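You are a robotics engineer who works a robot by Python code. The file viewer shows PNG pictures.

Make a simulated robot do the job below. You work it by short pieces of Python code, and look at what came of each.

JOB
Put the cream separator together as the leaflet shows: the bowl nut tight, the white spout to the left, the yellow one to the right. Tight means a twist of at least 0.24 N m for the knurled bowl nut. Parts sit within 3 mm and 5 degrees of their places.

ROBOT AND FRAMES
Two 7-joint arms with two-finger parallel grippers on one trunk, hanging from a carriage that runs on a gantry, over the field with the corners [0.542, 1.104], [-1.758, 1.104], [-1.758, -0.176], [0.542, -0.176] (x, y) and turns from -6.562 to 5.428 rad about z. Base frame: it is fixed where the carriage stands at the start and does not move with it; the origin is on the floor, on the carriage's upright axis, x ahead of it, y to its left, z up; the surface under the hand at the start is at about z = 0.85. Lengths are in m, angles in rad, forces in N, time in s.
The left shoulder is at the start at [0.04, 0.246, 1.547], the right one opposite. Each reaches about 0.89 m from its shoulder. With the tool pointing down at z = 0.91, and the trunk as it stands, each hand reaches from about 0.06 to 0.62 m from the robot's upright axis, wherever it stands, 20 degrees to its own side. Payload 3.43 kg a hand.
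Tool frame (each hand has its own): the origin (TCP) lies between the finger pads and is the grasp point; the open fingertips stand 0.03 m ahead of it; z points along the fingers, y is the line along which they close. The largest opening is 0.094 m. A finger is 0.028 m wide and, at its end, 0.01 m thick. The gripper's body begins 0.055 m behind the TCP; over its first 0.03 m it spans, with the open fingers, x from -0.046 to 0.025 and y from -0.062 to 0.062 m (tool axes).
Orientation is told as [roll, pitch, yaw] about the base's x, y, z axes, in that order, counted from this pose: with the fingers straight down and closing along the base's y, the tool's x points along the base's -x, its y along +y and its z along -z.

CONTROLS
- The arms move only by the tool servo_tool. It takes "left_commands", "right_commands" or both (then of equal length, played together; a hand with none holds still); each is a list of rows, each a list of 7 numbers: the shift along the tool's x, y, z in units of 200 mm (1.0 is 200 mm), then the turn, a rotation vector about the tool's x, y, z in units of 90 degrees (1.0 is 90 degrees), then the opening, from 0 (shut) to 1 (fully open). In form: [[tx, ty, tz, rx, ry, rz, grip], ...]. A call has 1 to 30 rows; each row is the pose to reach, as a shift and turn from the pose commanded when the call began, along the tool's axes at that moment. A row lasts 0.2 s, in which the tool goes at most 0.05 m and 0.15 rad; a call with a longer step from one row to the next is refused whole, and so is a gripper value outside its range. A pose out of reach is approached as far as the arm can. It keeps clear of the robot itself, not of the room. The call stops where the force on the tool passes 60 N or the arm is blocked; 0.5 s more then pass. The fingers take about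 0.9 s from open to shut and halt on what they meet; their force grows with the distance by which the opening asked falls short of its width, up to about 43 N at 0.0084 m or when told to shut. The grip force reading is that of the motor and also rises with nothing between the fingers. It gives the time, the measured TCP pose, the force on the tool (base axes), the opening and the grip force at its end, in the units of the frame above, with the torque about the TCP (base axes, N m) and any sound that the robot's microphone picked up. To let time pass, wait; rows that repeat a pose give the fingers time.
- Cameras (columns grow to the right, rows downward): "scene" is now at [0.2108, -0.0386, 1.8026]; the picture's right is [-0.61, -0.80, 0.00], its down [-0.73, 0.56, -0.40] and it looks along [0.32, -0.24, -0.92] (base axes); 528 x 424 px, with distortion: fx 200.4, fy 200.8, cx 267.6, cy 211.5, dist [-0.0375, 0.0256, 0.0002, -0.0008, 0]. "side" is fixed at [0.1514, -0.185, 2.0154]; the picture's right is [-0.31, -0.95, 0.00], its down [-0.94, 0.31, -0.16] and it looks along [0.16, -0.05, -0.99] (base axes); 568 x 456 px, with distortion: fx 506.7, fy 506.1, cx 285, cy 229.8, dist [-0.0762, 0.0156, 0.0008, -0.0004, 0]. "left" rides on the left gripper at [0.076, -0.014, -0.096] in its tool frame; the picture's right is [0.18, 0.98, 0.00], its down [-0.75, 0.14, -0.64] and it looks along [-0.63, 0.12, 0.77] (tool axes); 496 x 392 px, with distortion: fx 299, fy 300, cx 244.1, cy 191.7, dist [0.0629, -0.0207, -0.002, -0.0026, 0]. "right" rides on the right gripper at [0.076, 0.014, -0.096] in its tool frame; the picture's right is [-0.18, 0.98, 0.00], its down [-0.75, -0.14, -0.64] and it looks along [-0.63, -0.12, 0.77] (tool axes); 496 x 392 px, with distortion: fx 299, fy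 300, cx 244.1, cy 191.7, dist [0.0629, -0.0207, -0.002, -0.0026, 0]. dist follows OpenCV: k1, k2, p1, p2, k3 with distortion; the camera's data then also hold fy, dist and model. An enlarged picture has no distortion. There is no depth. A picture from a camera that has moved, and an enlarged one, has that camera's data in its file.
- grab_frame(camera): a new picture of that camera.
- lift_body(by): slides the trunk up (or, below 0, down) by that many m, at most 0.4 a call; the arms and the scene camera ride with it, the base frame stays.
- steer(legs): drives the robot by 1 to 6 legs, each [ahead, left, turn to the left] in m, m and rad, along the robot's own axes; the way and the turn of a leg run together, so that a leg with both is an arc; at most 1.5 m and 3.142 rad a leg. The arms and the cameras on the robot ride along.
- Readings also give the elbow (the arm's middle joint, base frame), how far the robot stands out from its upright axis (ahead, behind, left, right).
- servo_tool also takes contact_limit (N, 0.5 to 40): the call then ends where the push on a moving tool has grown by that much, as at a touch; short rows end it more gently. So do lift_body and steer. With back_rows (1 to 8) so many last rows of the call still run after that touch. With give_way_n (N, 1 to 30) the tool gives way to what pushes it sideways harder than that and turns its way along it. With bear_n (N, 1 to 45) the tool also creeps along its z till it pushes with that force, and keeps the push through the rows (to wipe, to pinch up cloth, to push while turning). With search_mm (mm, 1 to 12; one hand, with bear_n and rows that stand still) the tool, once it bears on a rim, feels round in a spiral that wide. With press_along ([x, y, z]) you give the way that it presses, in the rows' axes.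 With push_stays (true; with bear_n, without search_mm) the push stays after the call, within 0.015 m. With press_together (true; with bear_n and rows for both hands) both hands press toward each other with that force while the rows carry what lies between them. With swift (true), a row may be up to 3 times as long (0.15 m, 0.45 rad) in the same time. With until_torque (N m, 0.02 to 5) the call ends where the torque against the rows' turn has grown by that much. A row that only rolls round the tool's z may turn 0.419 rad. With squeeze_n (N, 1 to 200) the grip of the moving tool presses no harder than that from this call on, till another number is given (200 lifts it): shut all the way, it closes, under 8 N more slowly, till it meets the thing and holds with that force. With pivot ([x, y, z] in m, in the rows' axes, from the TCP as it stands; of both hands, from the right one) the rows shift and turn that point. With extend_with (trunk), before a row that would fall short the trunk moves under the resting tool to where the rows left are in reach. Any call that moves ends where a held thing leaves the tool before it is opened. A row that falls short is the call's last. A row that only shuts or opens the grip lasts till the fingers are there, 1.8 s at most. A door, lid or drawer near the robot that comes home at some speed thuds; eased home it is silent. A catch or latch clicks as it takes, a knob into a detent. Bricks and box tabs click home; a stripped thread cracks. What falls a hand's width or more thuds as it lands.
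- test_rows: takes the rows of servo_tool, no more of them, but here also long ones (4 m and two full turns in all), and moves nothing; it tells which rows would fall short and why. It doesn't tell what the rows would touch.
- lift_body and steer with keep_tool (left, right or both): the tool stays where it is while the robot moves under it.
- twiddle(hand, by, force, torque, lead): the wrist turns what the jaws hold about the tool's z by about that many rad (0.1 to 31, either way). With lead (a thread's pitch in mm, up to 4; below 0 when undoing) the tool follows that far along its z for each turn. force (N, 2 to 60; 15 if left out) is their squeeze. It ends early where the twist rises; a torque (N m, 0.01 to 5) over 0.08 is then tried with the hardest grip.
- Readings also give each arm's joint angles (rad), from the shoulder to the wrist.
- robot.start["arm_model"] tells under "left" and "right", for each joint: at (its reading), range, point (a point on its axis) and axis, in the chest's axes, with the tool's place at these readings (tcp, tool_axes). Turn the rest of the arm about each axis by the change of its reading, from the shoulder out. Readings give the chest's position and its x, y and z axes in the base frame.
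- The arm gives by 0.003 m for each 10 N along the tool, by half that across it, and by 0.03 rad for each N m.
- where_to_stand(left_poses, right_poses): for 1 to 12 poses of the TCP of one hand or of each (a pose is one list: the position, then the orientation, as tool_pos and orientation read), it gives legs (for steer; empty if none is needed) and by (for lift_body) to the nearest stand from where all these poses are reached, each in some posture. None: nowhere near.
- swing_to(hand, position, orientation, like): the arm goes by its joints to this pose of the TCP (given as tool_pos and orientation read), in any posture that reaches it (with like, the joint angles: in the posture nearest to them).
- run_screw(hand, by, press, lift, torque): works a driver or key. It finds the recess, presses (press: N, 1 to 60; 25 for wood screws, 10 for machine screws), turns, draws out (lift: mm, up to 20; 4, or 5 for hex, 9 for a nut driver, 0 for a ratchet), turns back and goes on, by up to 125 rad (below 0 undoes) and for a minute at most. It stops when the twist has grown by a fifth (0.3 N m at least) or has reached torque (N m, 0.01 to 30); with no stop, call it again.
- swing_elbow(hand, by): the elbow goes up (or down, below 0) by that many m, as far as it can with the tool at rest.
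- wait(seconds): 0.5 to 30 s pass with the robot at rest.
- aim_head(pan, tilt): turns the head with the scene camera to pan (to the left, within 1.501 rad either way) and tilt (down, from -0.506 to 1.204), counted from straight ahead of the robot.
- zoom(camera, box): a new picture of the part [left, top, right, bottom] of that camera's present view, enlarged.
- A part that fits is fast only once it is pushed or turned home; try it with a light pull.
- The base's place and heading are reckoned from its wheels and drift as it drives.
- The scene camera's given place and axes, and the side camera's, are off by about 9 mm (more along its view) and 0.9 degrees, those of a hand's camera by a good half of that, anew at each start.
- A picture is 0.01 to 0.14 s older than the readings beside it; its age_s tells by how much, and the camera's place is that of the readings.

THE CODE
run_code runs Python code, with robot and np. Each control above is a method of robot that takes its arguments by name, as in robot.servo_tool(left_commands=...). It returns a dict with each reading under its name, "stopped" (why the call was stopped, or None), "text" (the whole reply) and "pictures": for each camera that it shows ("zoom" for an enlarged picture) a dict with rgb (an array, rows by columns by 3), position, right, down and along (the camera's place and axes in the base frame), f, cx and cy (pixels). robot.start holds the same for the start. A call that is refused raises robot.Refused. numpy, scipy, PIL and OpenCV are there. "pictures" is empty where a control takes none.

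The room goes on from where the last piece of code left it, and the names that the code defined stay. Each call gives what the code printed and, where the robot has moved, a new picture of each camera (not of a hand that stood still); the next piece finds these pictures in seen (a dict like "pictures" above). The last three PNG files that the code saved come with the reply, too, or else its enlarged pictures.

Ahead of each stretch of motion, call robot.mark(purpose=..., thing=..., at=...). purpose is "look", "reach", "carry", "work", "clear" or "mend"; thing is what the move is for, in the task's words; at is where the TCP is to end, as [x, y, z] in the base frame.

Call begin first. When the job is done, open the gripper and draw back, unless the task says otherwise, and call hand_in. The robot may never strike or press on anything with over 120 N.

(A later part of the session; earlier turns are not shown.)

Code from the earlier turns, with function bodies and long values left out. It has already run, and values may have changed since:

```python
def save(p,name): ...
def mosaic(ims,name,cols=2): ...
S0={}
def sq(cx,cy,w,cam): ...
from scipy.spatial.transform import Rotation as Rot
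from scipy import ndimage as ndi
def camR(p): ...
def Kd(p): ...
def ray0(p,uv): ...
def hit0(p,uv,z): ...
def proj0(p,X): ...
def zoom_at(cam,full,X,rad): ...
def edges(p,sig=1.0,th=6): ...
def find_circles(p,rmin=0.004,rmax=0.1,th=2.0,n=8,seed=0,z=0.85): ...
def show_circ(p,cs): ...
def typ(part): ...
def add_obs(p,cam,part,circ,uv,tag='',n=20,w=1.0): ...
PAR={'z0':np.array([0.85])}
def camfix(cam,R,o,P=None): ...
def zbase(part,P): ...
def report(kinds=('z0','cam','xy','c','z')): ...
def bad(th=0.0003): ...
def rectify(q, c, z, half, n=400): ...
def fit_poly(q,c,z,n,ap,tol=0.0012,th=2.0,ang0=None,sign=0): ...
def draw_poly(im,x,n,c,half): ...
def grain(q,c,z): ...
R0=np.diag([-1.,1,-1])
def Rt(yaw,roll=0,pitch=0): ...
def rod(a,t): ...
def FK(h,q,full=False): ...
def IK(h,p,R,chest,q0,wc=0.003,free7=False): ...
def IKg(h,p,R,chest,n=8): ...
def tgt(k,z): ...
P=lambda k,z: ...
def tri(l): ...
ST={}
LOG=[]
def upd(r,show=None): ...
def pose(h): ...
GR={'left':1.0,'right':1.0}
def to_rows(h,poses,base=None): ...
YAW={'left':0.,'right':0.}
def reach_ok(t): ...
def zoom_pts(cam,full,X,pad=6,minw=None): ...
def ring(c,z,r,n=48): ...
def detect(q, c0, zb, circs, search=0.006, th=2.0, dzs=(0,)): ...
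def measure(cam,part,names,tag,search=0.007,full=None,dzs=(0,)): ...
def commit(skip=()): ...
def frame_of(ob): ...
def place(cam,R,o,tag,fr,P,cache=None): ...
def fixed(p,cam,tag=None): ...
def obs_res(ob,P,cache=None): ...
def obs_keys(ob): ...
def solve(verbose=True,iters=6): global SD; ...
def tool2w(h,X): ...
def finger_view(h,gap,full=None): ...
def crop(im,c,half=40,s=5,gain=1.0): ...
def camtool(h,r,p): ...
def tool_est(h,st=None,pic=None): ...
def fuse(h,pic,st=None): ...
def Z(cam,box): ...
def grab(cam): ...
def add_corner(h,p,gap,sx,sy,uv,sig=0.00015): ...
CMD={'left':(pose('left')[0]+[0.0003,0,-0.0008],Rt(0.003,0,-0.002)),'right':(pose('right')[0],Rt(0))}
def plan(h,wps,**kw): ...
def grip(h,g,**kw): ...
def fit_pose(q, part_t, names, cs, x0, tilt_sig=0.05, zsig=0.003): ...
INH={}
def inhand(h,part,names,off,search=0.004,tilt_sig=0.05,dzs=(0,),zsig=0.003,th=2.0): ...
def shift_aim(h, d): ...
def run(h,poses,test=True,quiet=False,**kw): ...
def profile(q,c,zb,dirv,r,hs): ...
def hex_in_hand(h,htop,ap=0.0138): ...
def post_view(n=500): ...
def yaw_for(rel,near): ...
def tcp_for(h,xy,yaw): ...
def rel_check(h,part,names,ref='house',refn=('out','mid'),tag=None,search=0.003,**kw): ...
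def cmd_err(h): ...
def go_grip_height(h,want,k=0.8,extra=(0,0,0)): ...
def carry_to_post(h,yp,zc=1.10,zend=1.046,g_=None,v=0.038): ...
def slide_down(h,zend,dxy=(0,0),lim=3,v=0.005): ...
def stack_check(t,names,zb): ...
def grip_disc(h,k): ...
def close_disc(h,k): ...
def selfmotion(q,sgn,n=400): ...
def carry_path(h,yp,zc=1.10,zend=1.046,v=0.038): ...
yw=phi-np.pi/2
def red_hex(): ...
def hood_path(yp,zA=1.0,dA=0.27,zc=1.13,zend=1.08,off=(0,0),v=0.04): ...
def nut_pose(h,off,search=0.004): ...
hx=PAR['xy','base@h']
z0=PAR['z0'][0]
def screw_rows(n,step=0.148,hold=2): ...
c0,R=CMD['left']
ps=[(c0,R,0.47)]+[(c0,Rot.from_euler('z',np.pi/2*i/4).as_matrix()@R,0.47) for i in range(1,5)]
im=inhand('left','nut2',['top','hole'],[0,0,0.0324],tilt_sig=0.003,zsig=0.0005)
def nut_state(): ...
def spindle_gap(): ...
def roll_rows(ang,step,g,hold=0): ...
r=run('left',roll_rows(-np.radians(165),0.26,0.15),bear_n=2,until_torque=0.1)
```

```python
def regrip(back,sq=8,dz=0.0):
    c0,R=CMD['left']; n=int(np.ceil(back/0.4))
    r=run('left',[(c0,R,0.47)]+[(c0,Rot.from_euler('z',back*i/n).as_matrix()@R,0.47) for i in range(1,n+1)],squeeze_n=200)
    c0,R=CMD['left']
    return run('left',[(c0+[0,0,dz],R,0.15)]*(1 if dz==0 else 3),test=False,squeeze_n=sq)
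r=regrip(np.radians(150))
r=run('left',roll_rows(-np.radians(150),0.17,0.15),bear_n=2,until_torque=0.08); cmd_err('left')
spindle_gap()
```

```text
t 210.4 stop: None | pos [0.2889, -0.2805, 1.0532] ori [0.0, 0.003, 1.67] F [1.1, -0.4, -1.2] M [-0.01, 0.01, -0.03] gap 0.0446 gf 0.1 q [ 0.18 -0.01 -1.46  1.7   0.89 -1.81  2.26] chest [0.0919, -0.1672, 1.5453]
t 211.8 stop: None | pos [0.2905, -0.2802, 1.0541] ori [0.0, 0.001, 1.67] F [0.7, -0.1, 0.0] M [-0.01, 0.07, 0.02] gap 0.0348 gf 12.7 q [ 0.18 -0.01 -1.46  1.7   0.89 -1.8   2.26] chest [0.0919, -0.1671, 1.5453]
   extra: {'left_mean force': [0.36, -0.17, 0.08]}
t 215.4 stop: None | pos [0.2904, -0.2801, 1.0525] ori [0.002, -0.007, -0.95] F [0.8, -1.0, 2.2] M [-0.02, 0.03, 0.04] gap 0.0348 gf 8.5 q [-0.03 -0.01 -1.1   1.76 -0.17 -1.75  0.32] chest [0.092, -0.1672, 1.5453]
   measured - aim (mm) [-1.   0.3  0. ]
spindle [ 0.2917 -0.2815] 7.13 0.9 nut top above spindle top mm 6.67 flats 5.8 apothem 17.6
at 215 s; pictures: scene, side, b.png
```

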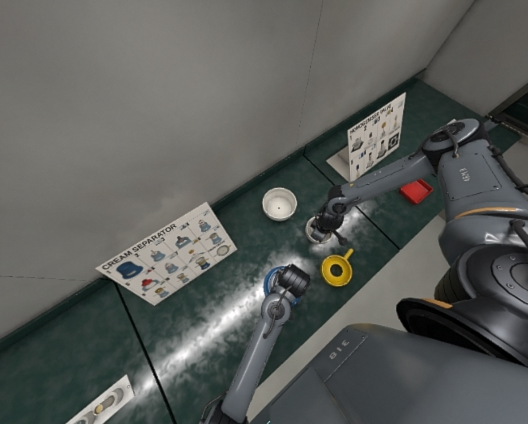

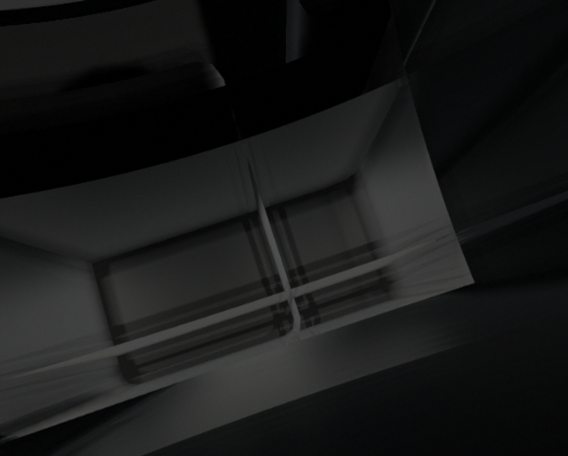

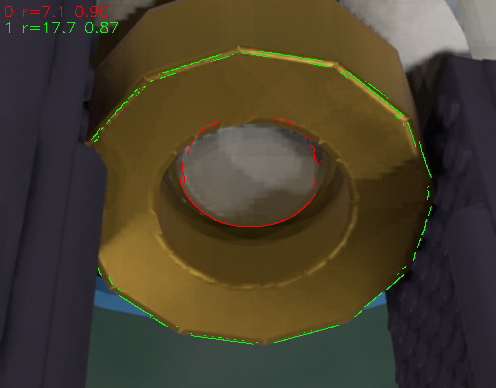

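```python
r=regrip(np.radians(150))
r=run('left',roll_rows(-np.radians(150),0.14,0.15),bear_n=2,until_torque=0.08); cmd_err('left')
spindle_gap()
```

```text
t 217.9 stop: None | pos [0.2896, -0.2791, 1.0515] ori [-0.002, 0.006, 1.672] F [0.5, -0.3, 0.5] M [0.0, -0.04, -0.02] gap 0.0446 gf 0.0 q [ 0.18 -0.01 -1.46  1.69  0.9  -1.8   2.25] chest [0.0919, -0.1671, 1.5453]
t 220.4 stop: None | pos [0.2902, -0.2805, 1.0525] ori [-0.006, 0.001, 1.672] F [0.0, 0.0, 0.1] M [-0.03, 0.02, 0.02] gap 0.0347 gf 8.7 q [ 0.18 -0.01 -1.47  1.69  0.9  -1.8   2.25] chest [0.0919, -0.1671, 1.5453]
   extra: {'left_mean force': [0.22, -0.11, -0.03]}
t 225.8 stop: None | pos [0.2897, -0.2811, 1.0514] ori [-0.001, -0.007, -0.948] F [1.9, -1.3, 2.6] M [0.05, -0.11, 0.06] gap 0.0347 gf 9.3 q [-0.03 -0.01 -1.1   1.75 -0.17 -1.75  0.32] chest [0.0921, -0.1673, 1.5453]
   measured - aim (mm) [-1.7 -0.7  0. ]
spindle [ 0.291  -0.2819] 7.21 0.95 nut top above spindle top mm 6.17 flats 5.9 apothem 17.58
at 226 s; pictures: scene, side, b.png
```

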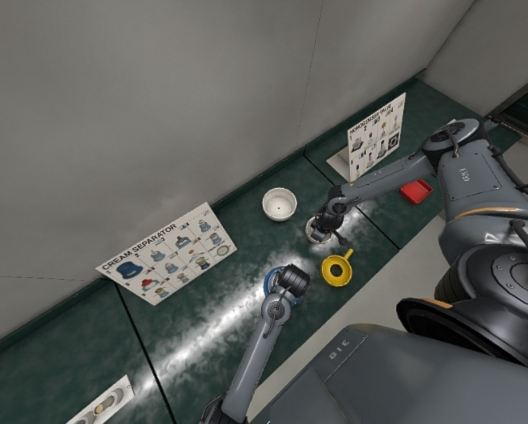

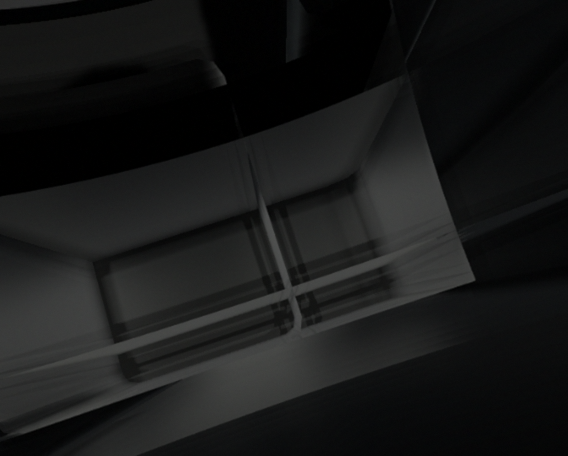

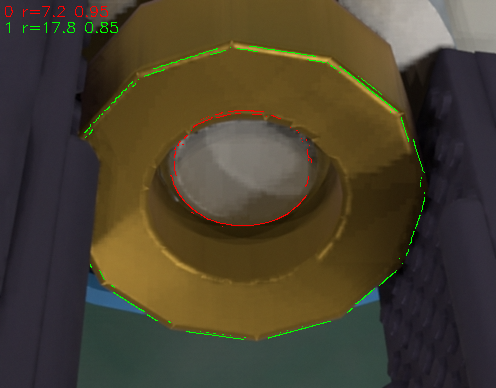

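```python
c0,R=CMD['left']; back=np.radians(150); n=7
r=run('left',[(c0,R,0.47)]+[(c0,Rot.from_euler('z',back*i/n).as_matrix()@R,0.47) for i in range(1,n+1)],squeeze_n=200)
c0,R=CMD['left']; d=np.r_[0.7*(np.array([0.2908,-0.2808])-pose('left')[0][:2]),0.001]
r=run('left',[(c0+d,R,0.47),(c0+d,R,0.15)],test=False,squeeze_n=10)
r=run('left',roll_rows(-np.radians(150),0.1,0.15,hold=1),until_torque=0.09); cmd_err('left')
spindle_gap()
```

```text
t 228.3 stop: None | pos [0.2894, -0.2798, 1.0506] ori [0.0, -0.001, 1.672] F [0.3, 0.4, -0.1] M [0.05, 0.0, 0.02] gap 0.0462 gf 7.3 q [ 0.18 -0.01 -1.47  1.68  0.91 -1.8   2.24] chest [0.0919, -0.1671, 1.5453]
t 229.2 stop: stopped in row 2 (left hand): the held thing left the tool; the commanded pose is now the measured one | pos [0.2917, -0.279, 1.052] ori [0.0, -0.001, 1.672] F [0.2, 0.0, -0.5] M [0.0, 0.05, 0.0] gap 0.0391 gf 0.0 q [ 0.19 -0.01 -1.47  1.69  0.91 -1.8   2.24] chest [0.0919, -0.1671, 1.5453]
   (aim reset to measured pose)
t 236.4 stop: None | pos [0.2899, -0.2807, 1.0511] ori [0.004, -0.005, -0.944] F [-0.7, -2.8, 0.7] M [-0.12, 0.03, 0.04] gap 0.0349 gf 9.8 q [-0.02 -0.01 -1.11  1.75 -0.15 -1.75  0.32] chest [0.0919, -0.1674, 1.5453]
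   measured - aim (mm) [-1.8 -1.7 -0.9]
spindle [ 0.2911 -0.2818] 7.28 0.9 nut top above spindle top mm 5.76 flats 9.1 apothem 17.45
at 236 s; pictures: scene, side, b.png
```

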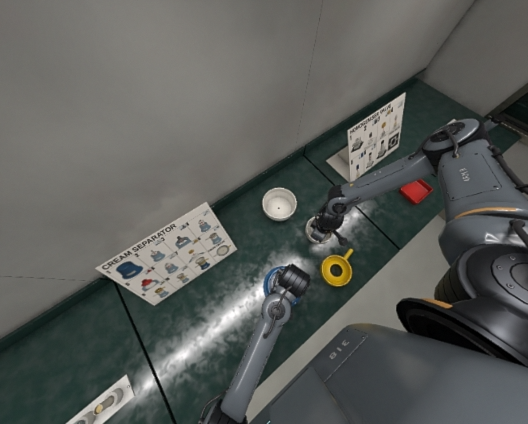

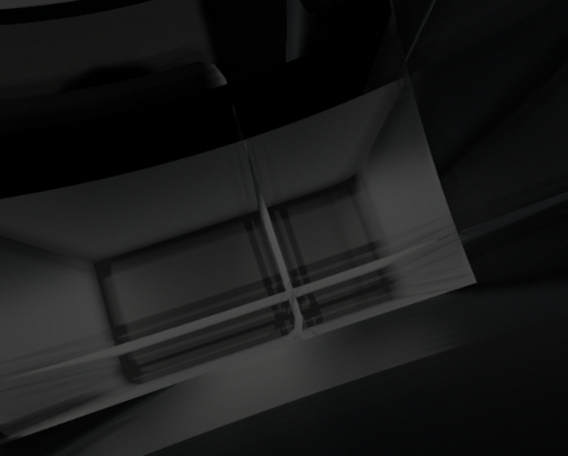

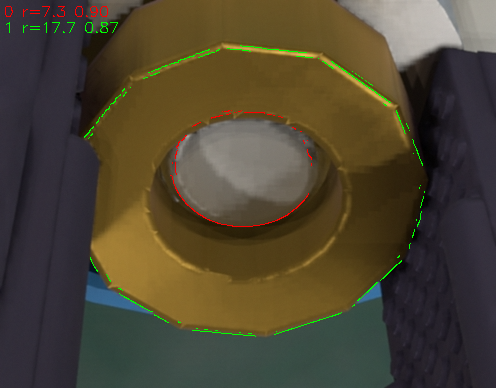

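```python
fa,eax=nut_state()
def regrip2(sq=10,ztcp=1.052,back=150):
    c0,R=CMD['left']; yaw=Rot.from_matrix(R@R0.T).as_euler('xyz')[2]; y1=fa+np.radians(30)*np.round((yaw+np.radians(back)-fa)/np.radians(30)); n=int(np.ceil((y1-yaw)/0.38))
    r=run('left',[(c0,R,0.5)]+[(c0,Rot.from_euler('z',(y1-yaw)*i/n).as_matrix()@R,0.5) for i in range(1,n+1)])
    c0,R=CMD['left']; d=0.7*(np.array([0.2906,-0.2806,ztcp])-pose('left')[0])
    return run('left',[(c0+d,R,0.15)]*5,test=False,squeeze_n=sq)
r=regrip2()
r=run('left',roll_rows(-np.radians(150),0.11,0.15),until_torque=0.09); cmd_err('left')
fa=spindle_gap()
```

```text
hood top z 1.0204 seen shift [ 0.14 -0.29] r 23.87 | nut top z 1.0334 gap under nut mm 0.01 apothem 17.35 lateral [0.02 0.02] flats 9.1 axis - tcp [ 0.63 -0.49] tips above hood 0.7
t 239.1 stop: None | pos [0.2921, -0.2793, 1.0515] ori [-0.001, 0.002, 1.733] F [0.2, -0.2, 0.5] M [0.0, 0.04, 0.03] gap 0.0469 gf 0.0 q [ 0.19 -0.01 -1.47  1.68  0.94 -1.8   2.28] chest [0.0919, -0.1671, 1.5453]
t 240.3 stop: None | pos [0.2917, -0.2806, 1.0526] ori [-0.003, 0.003, 1.726] F [0.0, 0.9, 2.5] M [0.0, 0.03, -0.02] gap 0.0347 gf 12.0 q [ 0.2  -0.01 -1.48  1.69  0.94 -1.81  2.28] chest [0.0919, -0.1671, 1.5454]
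   extra: {'left_mean force': [0.36, -0.29, 0.33]}
t 245.5 stop: None | pos [0.2912, -0.2806, 1.052] ori [0.0, -0.004, -0.896] F [1.4, -1.1, 0.7] M [-0.01, 0.03, 0.05] gap 0.0346 gf 11.8 q [-0.02 -0.01 -1.12  1.75 -0.13 -1.75  0.35] chest [0.0921, -0.1672, 1.5453]
   measured - aim (mm) [ 0.5 -0.7 -0.4]
spindle [ 0.2924 -0.2822] 7.15 0.9666666666666667 nut top above spindle top mm 4.86 flats 8.8 apothem 17.59
at 245 s; pictures: scene, side, a.png, b.png
```

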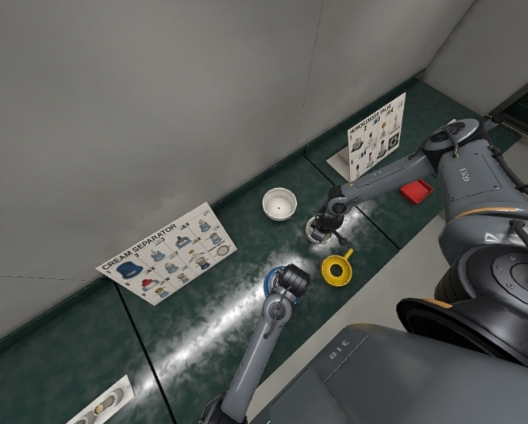

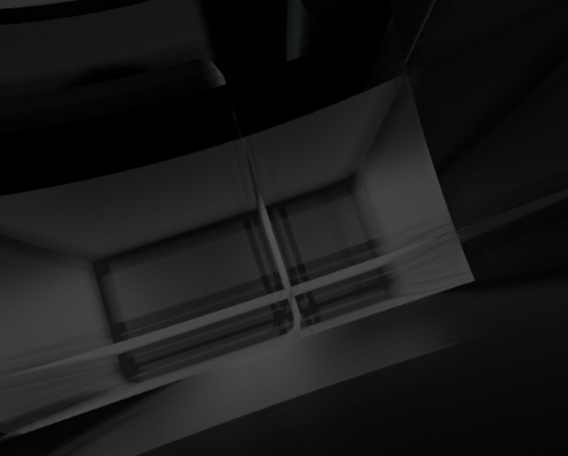

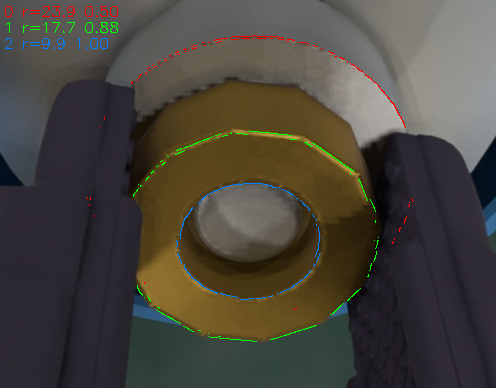

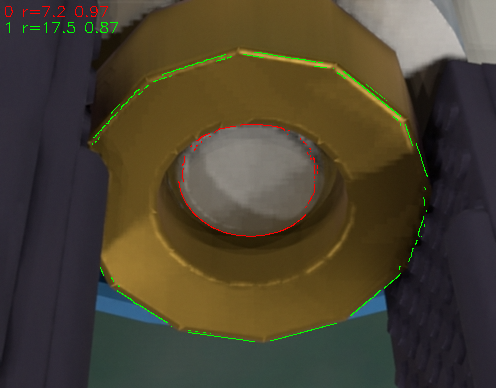

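```python
r=regrip2()
r=run('left',roll_rows(-np.radians(150),0.11,0.15),until_torque=0.09); cmd_err('left')
fa=spindle_gap(); _=nut_state()
```

```text
t 247.8 stop: None | pos [0.2913, -0.2807, 1.052] ori [-0.001, -0.001, 1.726] F [-0.8, 0.4, 0.5] M [-0.01, 0.03, 0.03] gap 0.0466 gf 0.0 q [ 0.19 -0.02 -1.48  1.68  0.94 -1.81  2.27] chest [0.0919, -0.1671, 1.5453]
t 249.9 stop: None | pos [0.2914, -0.2805, 1.052] ori [-0.001, -0.001, 1.726] F [0.7, 0.0, -0.8] M [0.02, 0.05, 0.01] gap 0.0345 gf 11.4 q [ 0.2  -0.02 -1.48  1.68  0.94 -1.81  2.27] chest [0.0919, -0.1671, 1.5453]
   extra: {'left_mean force': [0.78, 0.05, 0.3]}
t 252.8 stop: stopped in row 13 (left hand): the torque grew by the amount asked; the commanded pose is now the measured one | pos [0.2911, -0.2807, 1.0516] ori [0.003, -0.005, 0.557] F [-0.7, 0.2, 0.4] M [-0.01, -0.06, -0.06] gap 0.0345 gf 11.6 q [ 0.09  0.01 -1.32  1.73  0.47 -1.77  1.41] chest [0.0918, -0.1672, 1.5453]
   (aim reset to measured pose)
   measured - aim (mm) [0. 0. 0.]
spindle [ 0.2926 -0.2791] 7.23 0.9166666666666666 nut top above spindle top mm 4.78 flats 2.1 apothem 17.58
hood top z 1.0204 seen shift [2.3  0.34] r 24.27 | nut top z 1.0328 gap under nut mm -0.61 apothem 17.36 lateral [-0.83  0.83] flats 2.4 axis - tcp [1.86 0.18] tips above hood 1.1
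at 253 s; pictures: scene, left, side, b.png, a.png
```

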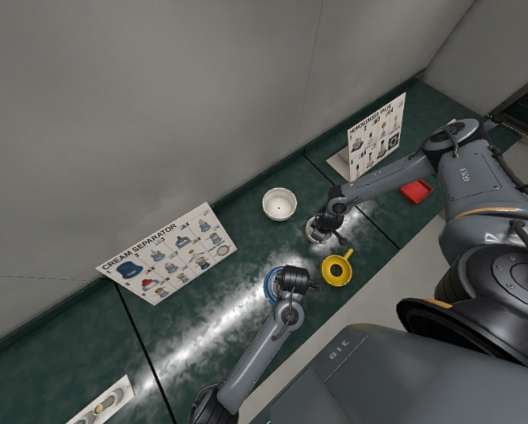

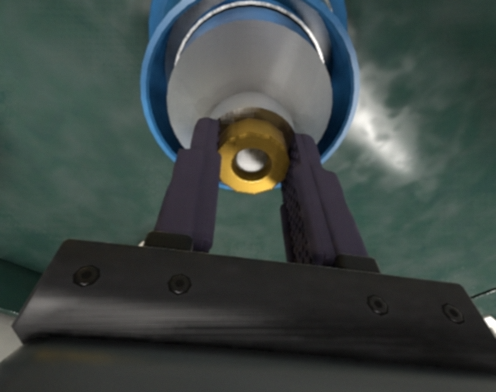

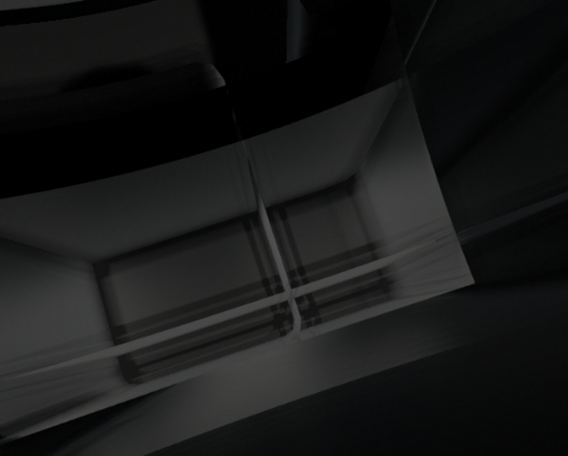

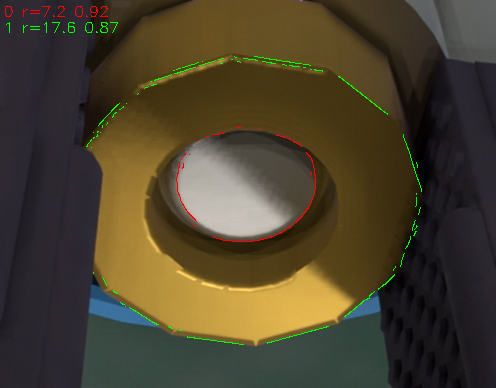

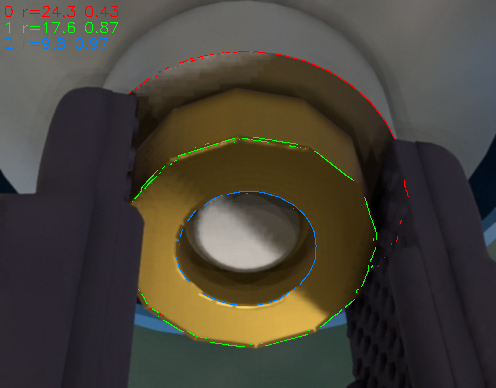

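```python
robot.mark(purpose='work',thing='tighten the bowl nut',at=[float(hx[0]),float(hx[1]),1.052])
c0,R=CMD['left']
r=run('left',[(c0,R,0.0)],test=False,squeeze_n=200)
r=run('left',roll_rows(-0.16,0.016,0.0),until_torque=0.3,test=False)
```

```text
t 253.3 stop: None | pos [0.2911, -0.2807, 1.0516] ori [0.003, -0.005, 0.557] F [0.2, -0.4, 0.8] M [0.03, -0.05, -0.08] gap 0.0345 gf 41.3 q [ 0.09  0.01 -1.32  1.73  0.47 -1.77  1.41] chest [0.0919, -0.1671, 1.5453]
   extra: {'left_mean force': [-0.43, 0.08, -0.28]}
t 256.2 stop: stopped in row 8 (left hand): the torque grew by the amount asked; the commanded pose is now the measured one | pos [0.2913, -0.2807, 1.0516] ori [0.002, -0.004, 0.455] F [-0.8, 0.5, 0.4] M [0.02, -0.03, 0.07] gap 0.0345 gf 41.1 q [ 0.08  0.01 -1.31  1.74  0.43 -1.76  1.34] chest [0.0918, -0.1671, 1.5453]
   (aim reset to measured pose)
at 256 s; pictures: scene, left, side
```

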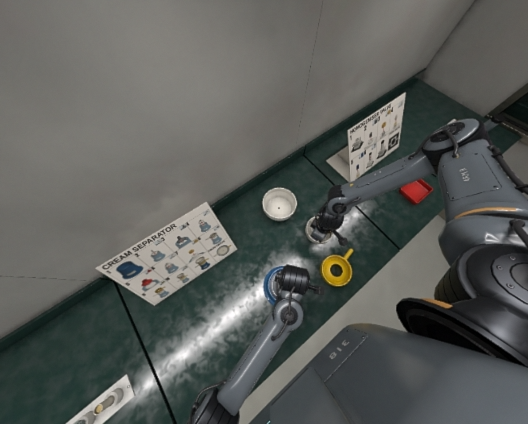

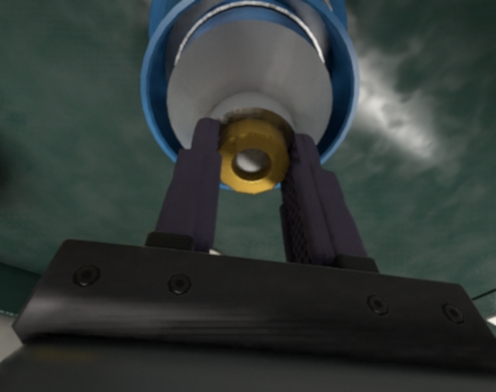

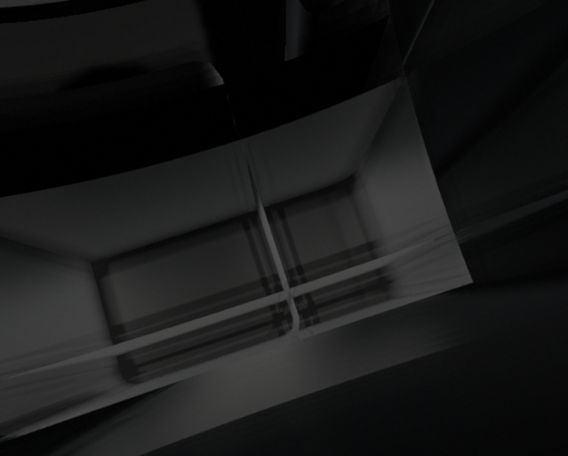

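```python
for i in range(6):
    r=run('left',roll_rows(-0.015,0.0075,0.0),test=False,until_torque=0.4)
    if r['stopped'] or r['left_moment'][2]>0.31: break
r=upd(robot.wait(seconds=0.5),'left'); print(r['text'][:400])
```

```text
t 256.9 stop: None | pos [0.2912, -0.2807, 1.0517] ori [0.0, -0.004, 0.446] F [-0.8, -1.3, -0.3] M [0.05, -0.01, 0.29] gap 0.0345 gf 40.9 q [ 0.08  0.01 -1.3   1.74  0.43 -1.76  1.33] chest [0.0918, -0.1671, 1.5453]
t 257.4 stop: None | pos [0.2913, -0.2808, 1.0516] ori [0.002, -0.002, 0.433] F [-0.4, -0.1, -0.3] M [0.04, 0.01, 0.35] gap 0.0345 gf 40.9 q [ 0.08  0.01 -1.3   1.74  0.42 -1.76  1.32] chest [0.0918, -0.1671, 1.5453]
t 257.9 stop: None | pos [0.2912, -0.2808, 1.0516] ori [0.002, -0.002, 0.432] F [-0.5, 0.1, -0.2] M [0.02, -0.05, 0.33] gap 0.0345 gf 41.2 q [ 0.08  0.01 -1.3   1.74  0.42 -1.76  1.32] chest [0.0919, -0.1671, 1.5453]
clock: 257.9
left_tool_pos: [0.2912, -0.2808, 1.0516]
left_orientation: [0.002, -0.002, 0.432]
left_force: [-0.5, 0.1, -0.2]
left_mean force: [-0.4, 0.49, 0.45]
left_moment: [0.02, -0.05, 0.33]
left_finger_gap: 0.0345
left_grasp_force: 41.2
left_joint angles: [0.08, 0.01, -1.304, 1.735, 0.421, -1.765, 1.319]
left_elbow: [0.167, 0.0513, 1.206]
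right_tool_pos: [0.3629, -0.5208, 0.9742]
right_orienta
at 258 s; pictures: scene, side
```

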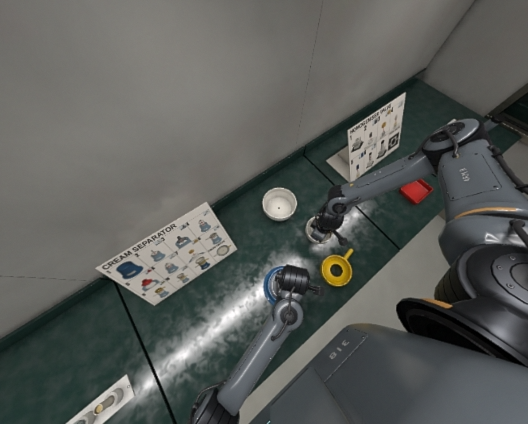

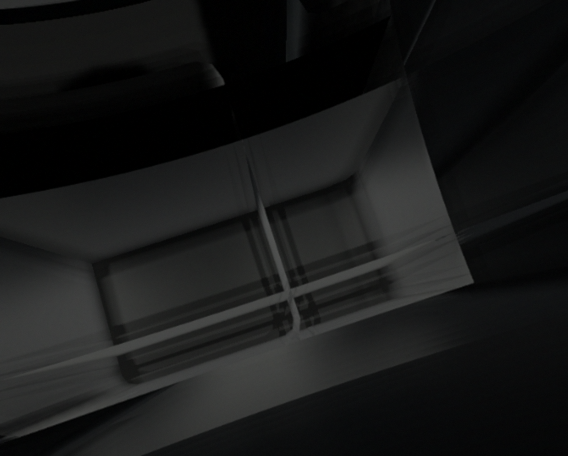

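```python
robot.mark(purpose='clear',thing='bowl nut',at=[0.32,0.08,1.06])
grip('left',0.6,quiet=True)
c0=CMD['left'][0]
r=run('left',plan('left',[((c0[0],c0[1],1.095),0.42,0.6),((0.31,-0.1,1.085),0.2,0.8),((0.32,0.08,1.06),0,1.0)],blend=[0.02,0.05],ease=3))
fs=grab('scene'); ims=[zoom_pts('scene',fs,ring(hx,1.0,0.07))]
ims.append(measure('right','white',['out','mid','in','hole','holeo'],'r7',0.004)); commit()
def tube_dir(q,c,z,a0,rs=(0.075,0.125),wid=0.016):
    # centre line of the tube from its two silhouette edges
    out=[]
    for rr in np.linspace(*rs,12):
        t=np.linspace(-wid,wid,161); u=np.array([np.cos(a0),np.sin(a0)]); n=np.array([-u[1],u[0]])
        X=np.c_[c+rr*u+t[:,None]*n,np.full(len(t),z)]; uv=proj0(q,X); H,W=q['rgb'].shape[:2]
        if (uv<1).any() or (uv[:,0]>W-2).any() or (uv[:,1]>H-2).any(): continue
        v=np.stack([ndi.map_coordinates(q['rgb'][...,k].astype(float),[uv[:,1],uv[:,0]],order=1) for k in range(3)],1)
        gq=np.linalg.norm(ndi.gaussian_filter1d(v,1.5,axis=0,order=1),axis=1)
        i=gq[:65].argmax(); j=96+gq[96:].argmax(); out.append((rr,(t[i]+t[j])/2,t[j]-t[i]))
    out=np.array(out); k=np.polyfit(out[:,0],out[:,1],1)
    return np.degrees(a0+np.median(np.arctan2(out[:,1],out[:,0]))).round(2),np.degrees(a0+k[0]).round(2),(np.median(out[:,2])*1000).round(1),len(out)
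for zt in (0.010,0.016,0.022):
    print(zt,'white',tube_dir(fixed(S0['side_white'],'side'),PAR['xy','white'],z0+zt,np.radians(-73)),tube_dir(fixed(fuse('right',S0['right_spout'],LOG[0]),'right','t0'),PAR['xy','white'],z0+zt,np.radians(-73)),'yellow',tube_dir(fixed(S0['side_yel'],'side'),PAR['xy','yellow'],z0+zt,np.radians(-81),(0.08,0.12)),tube_dir(fixed(S0['scene_yel'],'scene','t0'),PAR['xy','yellow'],z0+zt,np.radians(-81),(0.08,0.12)))
mosaic(ims,'a.png')
```

```text
extra: {'left_mean force': [0.2, 0.02, -0.07]}
t 261.7 stop: None | pos [0.3212, 0.0809, 1.0586] ori [-0.007, 0.0, -0.002] F [0.0, 0.3, -1.7] M [0.02, -0.01, 0.04] gap 0.0939 gf 0.1 q [-0.58  0.2  -0.22  2.26  0.59 -1.66 -0.3 ] chest [0.0919, -0.1672, 1.5453]
  right white out: d=[-1.03  0.18] dr=-0.21 cov=0.88 n=1107
  right white mid: d=[-1.25  0.26] dr=-0.13 cov=0.88 n=941
  right white in: d=[-1.07  0.12] dr=-0.22 cov=0.87 n=965
  right white hole: d=[-1.03  0.1 ] dr=-0.11 cov=0.93 n=615
  right white holeo: d=[-0.98  0.12] dr=-0.07 cov=0.90 n=618
0.01 white (np.float64(-72.37), np.float64(-72.91), np.float64(18.2), 12) (np.float64(-71.97), np.float64(-75.57), np.float64(18.8), 12) yellow (np.float64(-80.86), np.float64(-80.68), np.float64(18.0), 12) (np.float64(-81.3), np.float64(-81.01), np.float64(18.2), 12)
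0.016 white (np.float64(-72.66), np.float64(-73.93), np.float64(18.0), 12) (np.float64(-72.56), np.float64(-71.25), np.float64(18.6), 12) yellow (np.float64(-80.82), np.float64(-80.84), np.float64(17.8), 12) (np.float64(-81.0), np.float64(-80.48), np.float64(18.0), 12)
0.022 white (np.float64(-72.91), np.float64(-73.11), np.float64(18.0), 12) (np.float64(-73.05), np.float64(-73.81), np.float64(18.2), 12) yellow (np.float64(-80.81), np.float64(-80.77), np.float64(17.8), 12) (np.float64(-80.7), np.float64(-80.55), np.float64(17.8), 12)
at 262 s; pictures: scene, left, side, a.png
```

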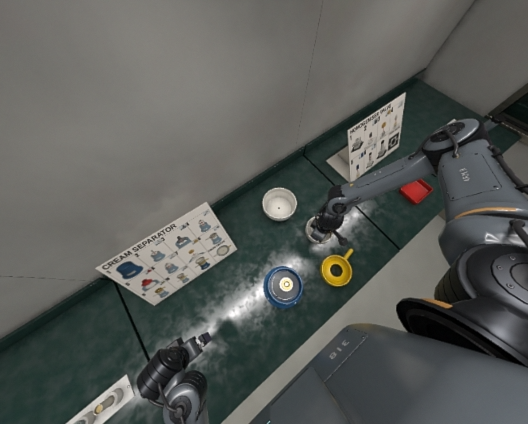

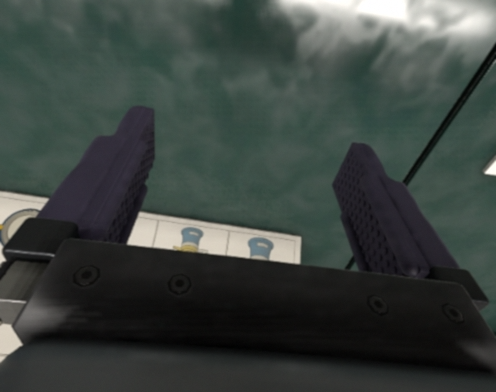

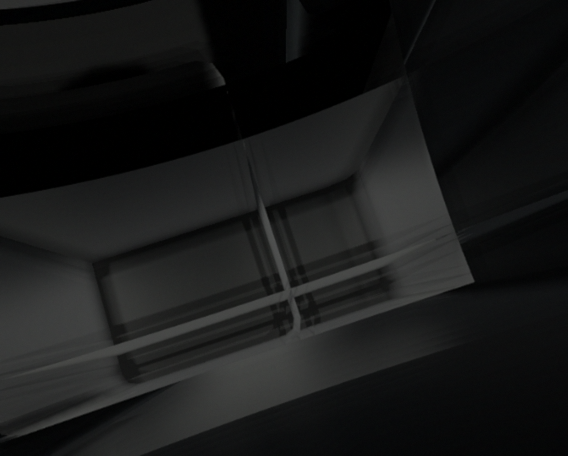

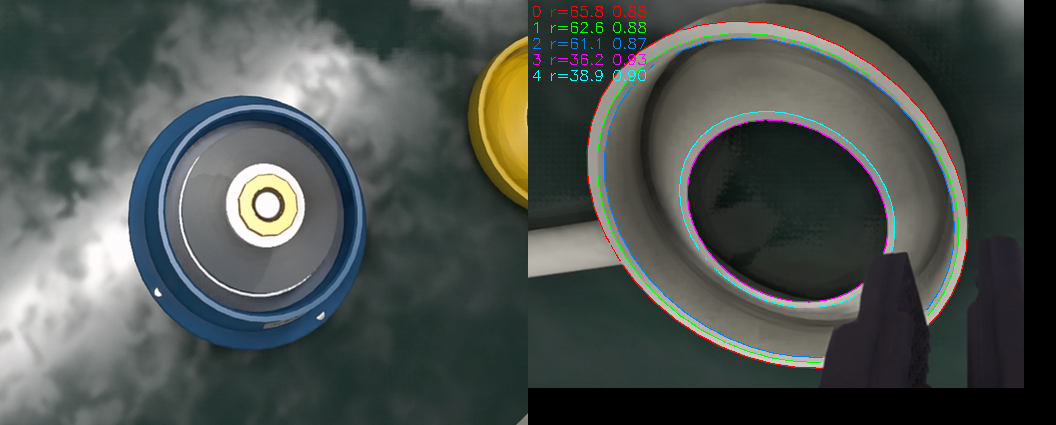

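```python
solve(); hx=PAR['xy','house']; z0=PAR['z0'][0]; wh=PAR['xy','white']; print(hx,z0,wh)
def ring_path(h,cen0,cen1,y0,y1,off,z_start,zc,zend,zlift=0.06,turn=(0.1,0.9),w=0.14,v=0.04):
    # off: ring centre in the tool's frame (x,y); rows keep the ring's centre on a straight line
    gg=GR[h]; u=(cen0-cen1)/np.linalg.norm(cen0-cen1); L=np.linalg.norm(cen0-cen1)
    def tcp(c,y): return c-(Rt(y)@np.r_[off[:2],0])[:2]
    wps=[(np.r_[tcp(cen0,y0),z_start+zlift],y0,gg)]
    for s in (0.25,0.5,0.75,1.0):
        y=y0+(y1-y0)*s; c=cen0+(cen1-cen0)*(0.05*s+0.95*s*s)*1.0
        d=np.linalg.norm(c-cen1); zz=min(zc,z_start+zlift+(zc-z_start-zlift)*s/0.55)
        wps.append((np.r_[tcp(c,y),zz],y,gg))
    wps.append((np.r_[tcp(cen1,y1),zc-0.02],y1,gg))
    ps=plan(h,wps,blend=[0.03,0.03,0.03,0.03,0.01],ease=2,w=w,v=v)
    n=int(np.ceil((zc-0.02-zend)/0.015))
    return ps+[(np.r_[tcp(cen1,y1),zz],Rt(y1),gg) for zz in np.linspace(zc-0.02,zend,n+1)[1:]]
keep=CMD['right']; 
gw=wh+0.0635*np.array([np.cos(yw+np.pi/2),np.sin(yw+np.pi/2)])
CMD['right']=(np.r_[gw,z0+0.051],Rt(yw)); ps=ring_path('right',wh,hx,yw,yw+np.radians(162.8),np.array([0,-0.0635]),z0+0.051,1.097,1.03); first=CMD['right']; CMD['right']=keep
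print(len(ps)); tst=[(first[0],first[1],0.17)]+ps[1::2]+[ps[-1]]
t=robot.test_rows(right_commands=to_rows('right',tst,CMD['right'])); print(t['text'])
for p,R,g in ps[::2]: print(p.round(3),round(np.degrees(Rot.from_matrix(R@R0.T).as_euler('xyz')[2])),(p+R@[0,-0.0635,0.051]).round(3))
```

```text
cost 612.0 it 2 obs 233
[ 0.29047214 -0.28097667] 0.8488568816055513 [ 0.38243016 -0.58133675]
28
every row is in reach
[ 0.364 -0.521  0.913] 17 [ 0.382 -0.581  0.862]
[ 0.356 -0.522  0.969] 25 [ 0.383 -0.579  0.918]
[ 0.34  -0.524  0.996] 40 [ 0.381 -0.572  0.945]
[ 0.325 -0.524  1.02 ] 56 [ 0.378 -0.559  0.969]
[ 0.313 -0.521  1.044] 72 [ 0.373 -0.54   0.993]
[ 0.303 -0.515  1.067] 88 [ 0.366 -0.517  1.016]
[ 0.296 -0.502  1.083] 104 [ 0.358 -0.487  1.032]
[ 0.292 -0.484  1.091] 119 [ 0.347 -0.453  1.04 ]
[ 0.289 -0.46   1.095] 135 [ 0.334 -0.415  1.044]
[ 0.289 -0.425  1.097] 151 [ 0.32  -0.369  1.046]
[ 0.29  -0.381  1.097] 167 [ 0.304 -0.319  1.046]
[ 0.29  -0.345  1.09 ] 180 [ 0.291 -0.281  1.039]
[ 0.29  -0.344  1.065] 180 [ 0.29  -0.281  1.014]
[ 0.29  -0.344  1.042] 180 [ 0.29  -0.281  0.991]
at 262 s; pictures: scene, side
```

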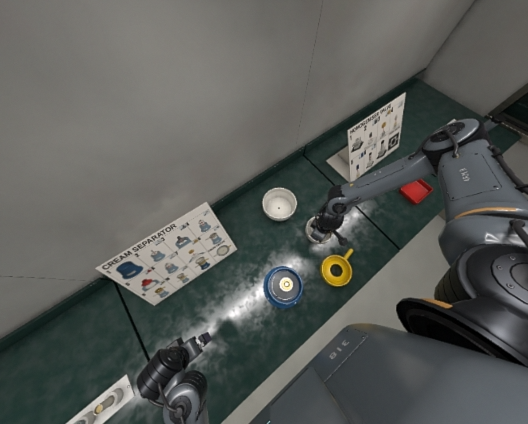

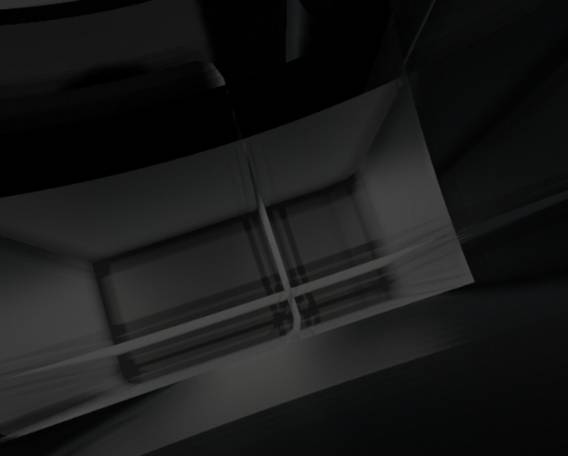

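```python
robot.mark(purpose='reach',thing='white spout',at=[float(gw[0]),float(gw[1]),0.9])
im=inhand('right','white',['out','in','hole','holeo'],[0,-0.063,0.125],tilt_sig=0.001)
I=INH['right']; d=I['tool'][1]@(I['o']-np.array([0,-0.0632,0.0515])); c0,R=CMD['right']; d[2]=z0+0.0515-c0[2]
r=run('right',plan('right',[(c0+d*[1,1,0.55],yw,0.17),(c0+d,yw,0.17)],v=0.018,ease=1,blend=0.01)); cmd_err('right')
im=inhand('right','white',['out','in','hole','holeo'],[0,-0.0632,0.0515],tilt_sig=0.001); save(im,'a.png')
```

```text
in hand white: origin(tool,mm) [ -1.34 -63.26 126.13] axis(tool) [ 3.6e-03  7.0e-04 -1.0e+00] | world [ 0.3818 -0.5813  0.8483] tilt [ 0.0001 -0.0001] sd [0.1 0.  0.1 0.8 0.8] cost 18.53 [0.88, 0.87, 0.95, 0.87]
t 263.1 stop: None | pos [0.3646, -0.5215, 0.9022] ori [-0.002, 0.003, 0.295] F [-1.7, 0.1, 11.6] M [-0.18, 0.0, -0.02] gap 0.0167 gf 0.1 q [ 0.97  0.94 -2.15  1.63 -0.5  -0.39  1.85] chest [0.0913, -0.1675, 1.5457]
   measured - aim (mm) [-0.  -1.   1.8]
in hand white: origin(tool,mm) [ -1.2  -63.66  53.17] axis(tool) [ 0.024   0.0134 -0.9996] | world [ 0.3836 -0.582   0.8494] tilt [-0.0088 -0.023 ] sd [0.1 0.1 0.1 1.9 1.8] cost 177.26 [0.6, 0.57, 0.57, 0.52]
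at 263 s; pictures: scene, right, side, a.png
```

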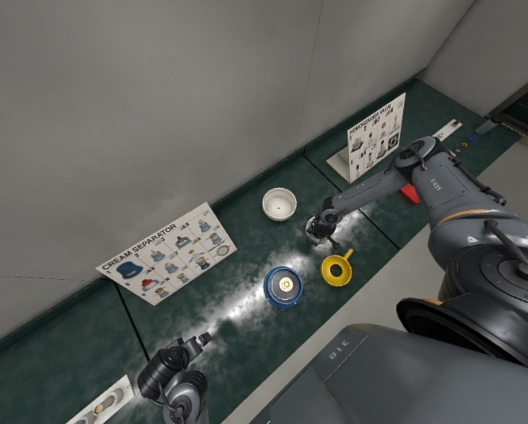

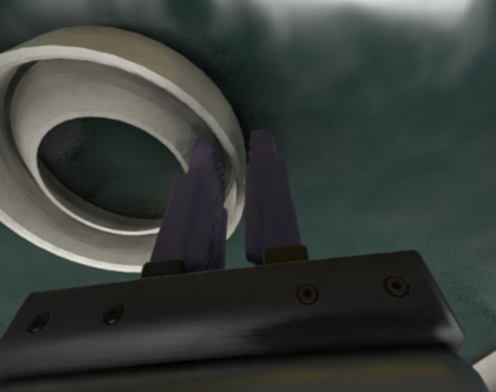

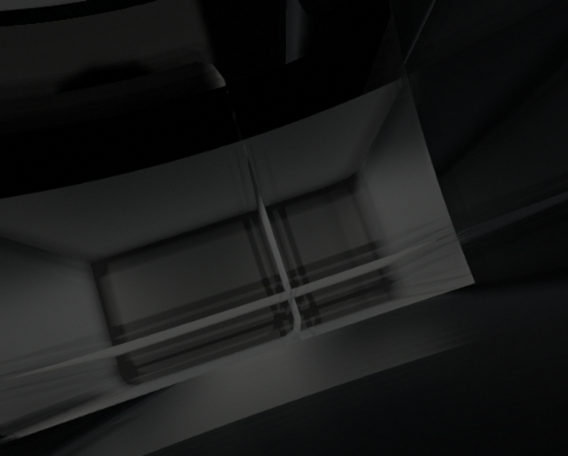

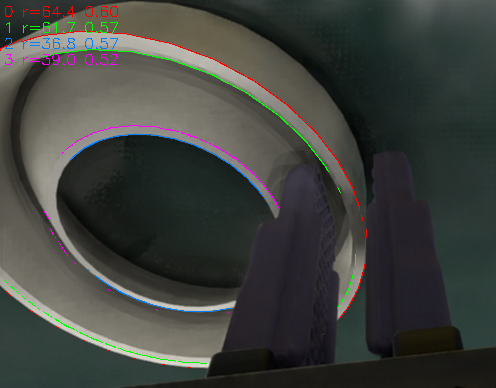

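```python
c0,R=CMD['right']
r=run('right',[(c0+[0,0,0.003],R,0.17),(c0+[0,0,0.003],R,0.0)],test=False,squeeze_n=200)
im=inhand('right','white',['out','in','hole','holeo'],[-0.001,-0.0632,0.0545],tilt_sig=0.05); save(im,'a.png')
```

```text
t 264.0 stop: None | pos [0.3661, -0.5211, 0.9029] ori [-0.003, 0.003, 0.296] F [-0.1, -0.1, 3.0] M [0.01, 0.05, -0.02] gap 0.0051 gf 42.9 q [ 0.97  0.94 -2.15  1.63 -0.5  -0.39  1.85] chest [0.0913, -0.1673, 1.5453]
in hand white: origin(tool,mm) [ -0.18 -63.16  54.06] axis(tool) [ 0.0034 -0.0029 -1.    ] | world [ 0.3842 -0.5818  0.8491] tilt [-0.0003  0.0006] sd [0.1 0.1 0.1 0.8 1.2] cost 18.71 [0.55, 0.65, 0.93, 0.78]
at 264 s; pictures: scene, right, side, a.png
```

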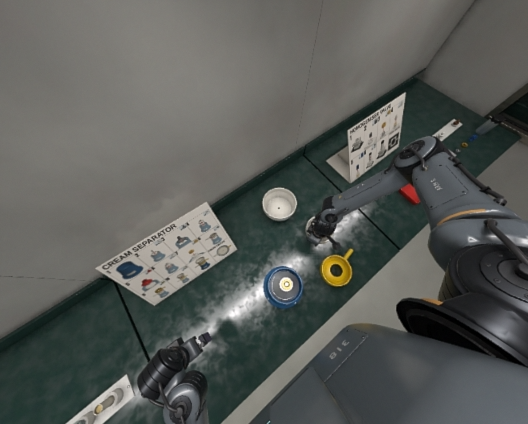

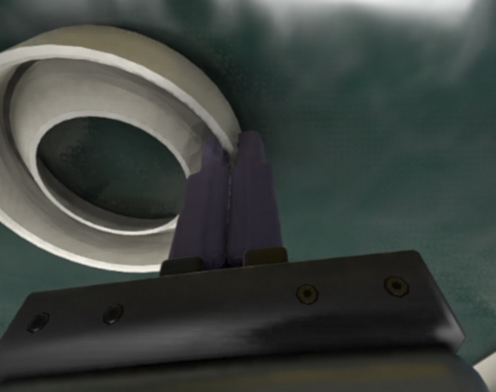

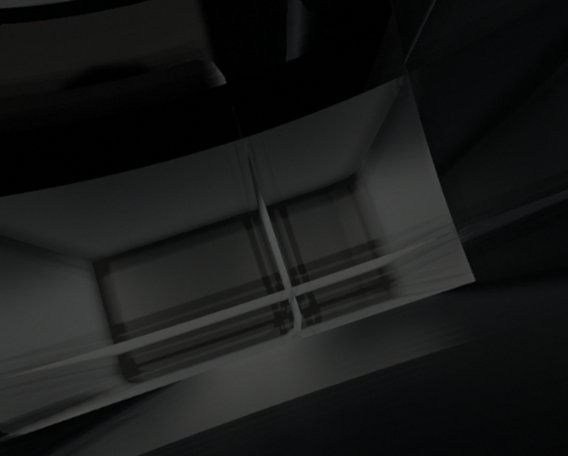

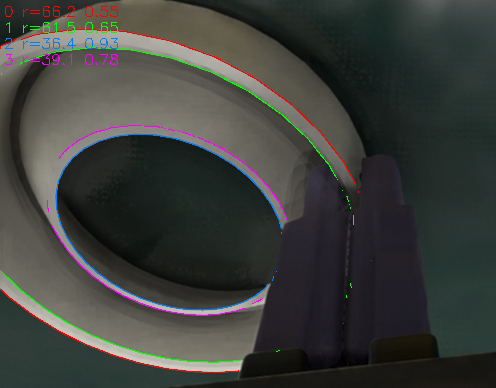

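```python
robot.mark(purpose='carry',thing='white spout',at=[float(hx[0]),float(hx[1]-0.063),1.024])
I=INH['right']; cen0=CMD['right'][0][:2]+(Rt(yw)@I['o'])[:2]; yW=yw+np.radians(162.8)
ps=ring_path('right',cen0,hx,yw,yW,I['o'],CMD['right'][0][2],1.102,1.044); print(len(ps))
r=run('right',ps); cmd_err('right')
ims=[inhand('right','white',['out','in','hole','holeo'],I['o'],tilt_sig=0.05,dzs=(0,-0.002,-0.004))]
ims.append(grab('right')['rgb'])
fs=grab('scene'); ims.append(zoom_pts('scene',fs,ring(hx+[0,0.04],1.0,0.12))); mosaic(ims,'a.png',3)
```

```text
27
t 270.0 stop: None | pos [0.2907, -0.3443, 1.0422] ori [-0.002, 0.003, 3.136] F [0.2, 0.1, -1.5] M [-0.08, 0.01, 0.01] gap 0.005 gf 43.4 q [ 1.15  0.68 -2.13  2.22 -1.05 -0.75 -0.13] chest [0.0922, -0.1681, 1.5455]
   measured - aim (mm) [ 0.3 -0.2 -1.8]
in hand white: origin(tool,mm) [ -0.22 -63.15  54.26] axis(tool) [ 0.0031 -0.0044 -1.    ] | world [ 0.2909 -0.281   0.9882] tilt [-0.003  -0.0001] sd [0.1 0.1 0.1 0.9 1.1] cost 18.35 [0.52, 0.6, 0.92, 0.87]
at 270 s; pictures: scene, right, side, a.png
```

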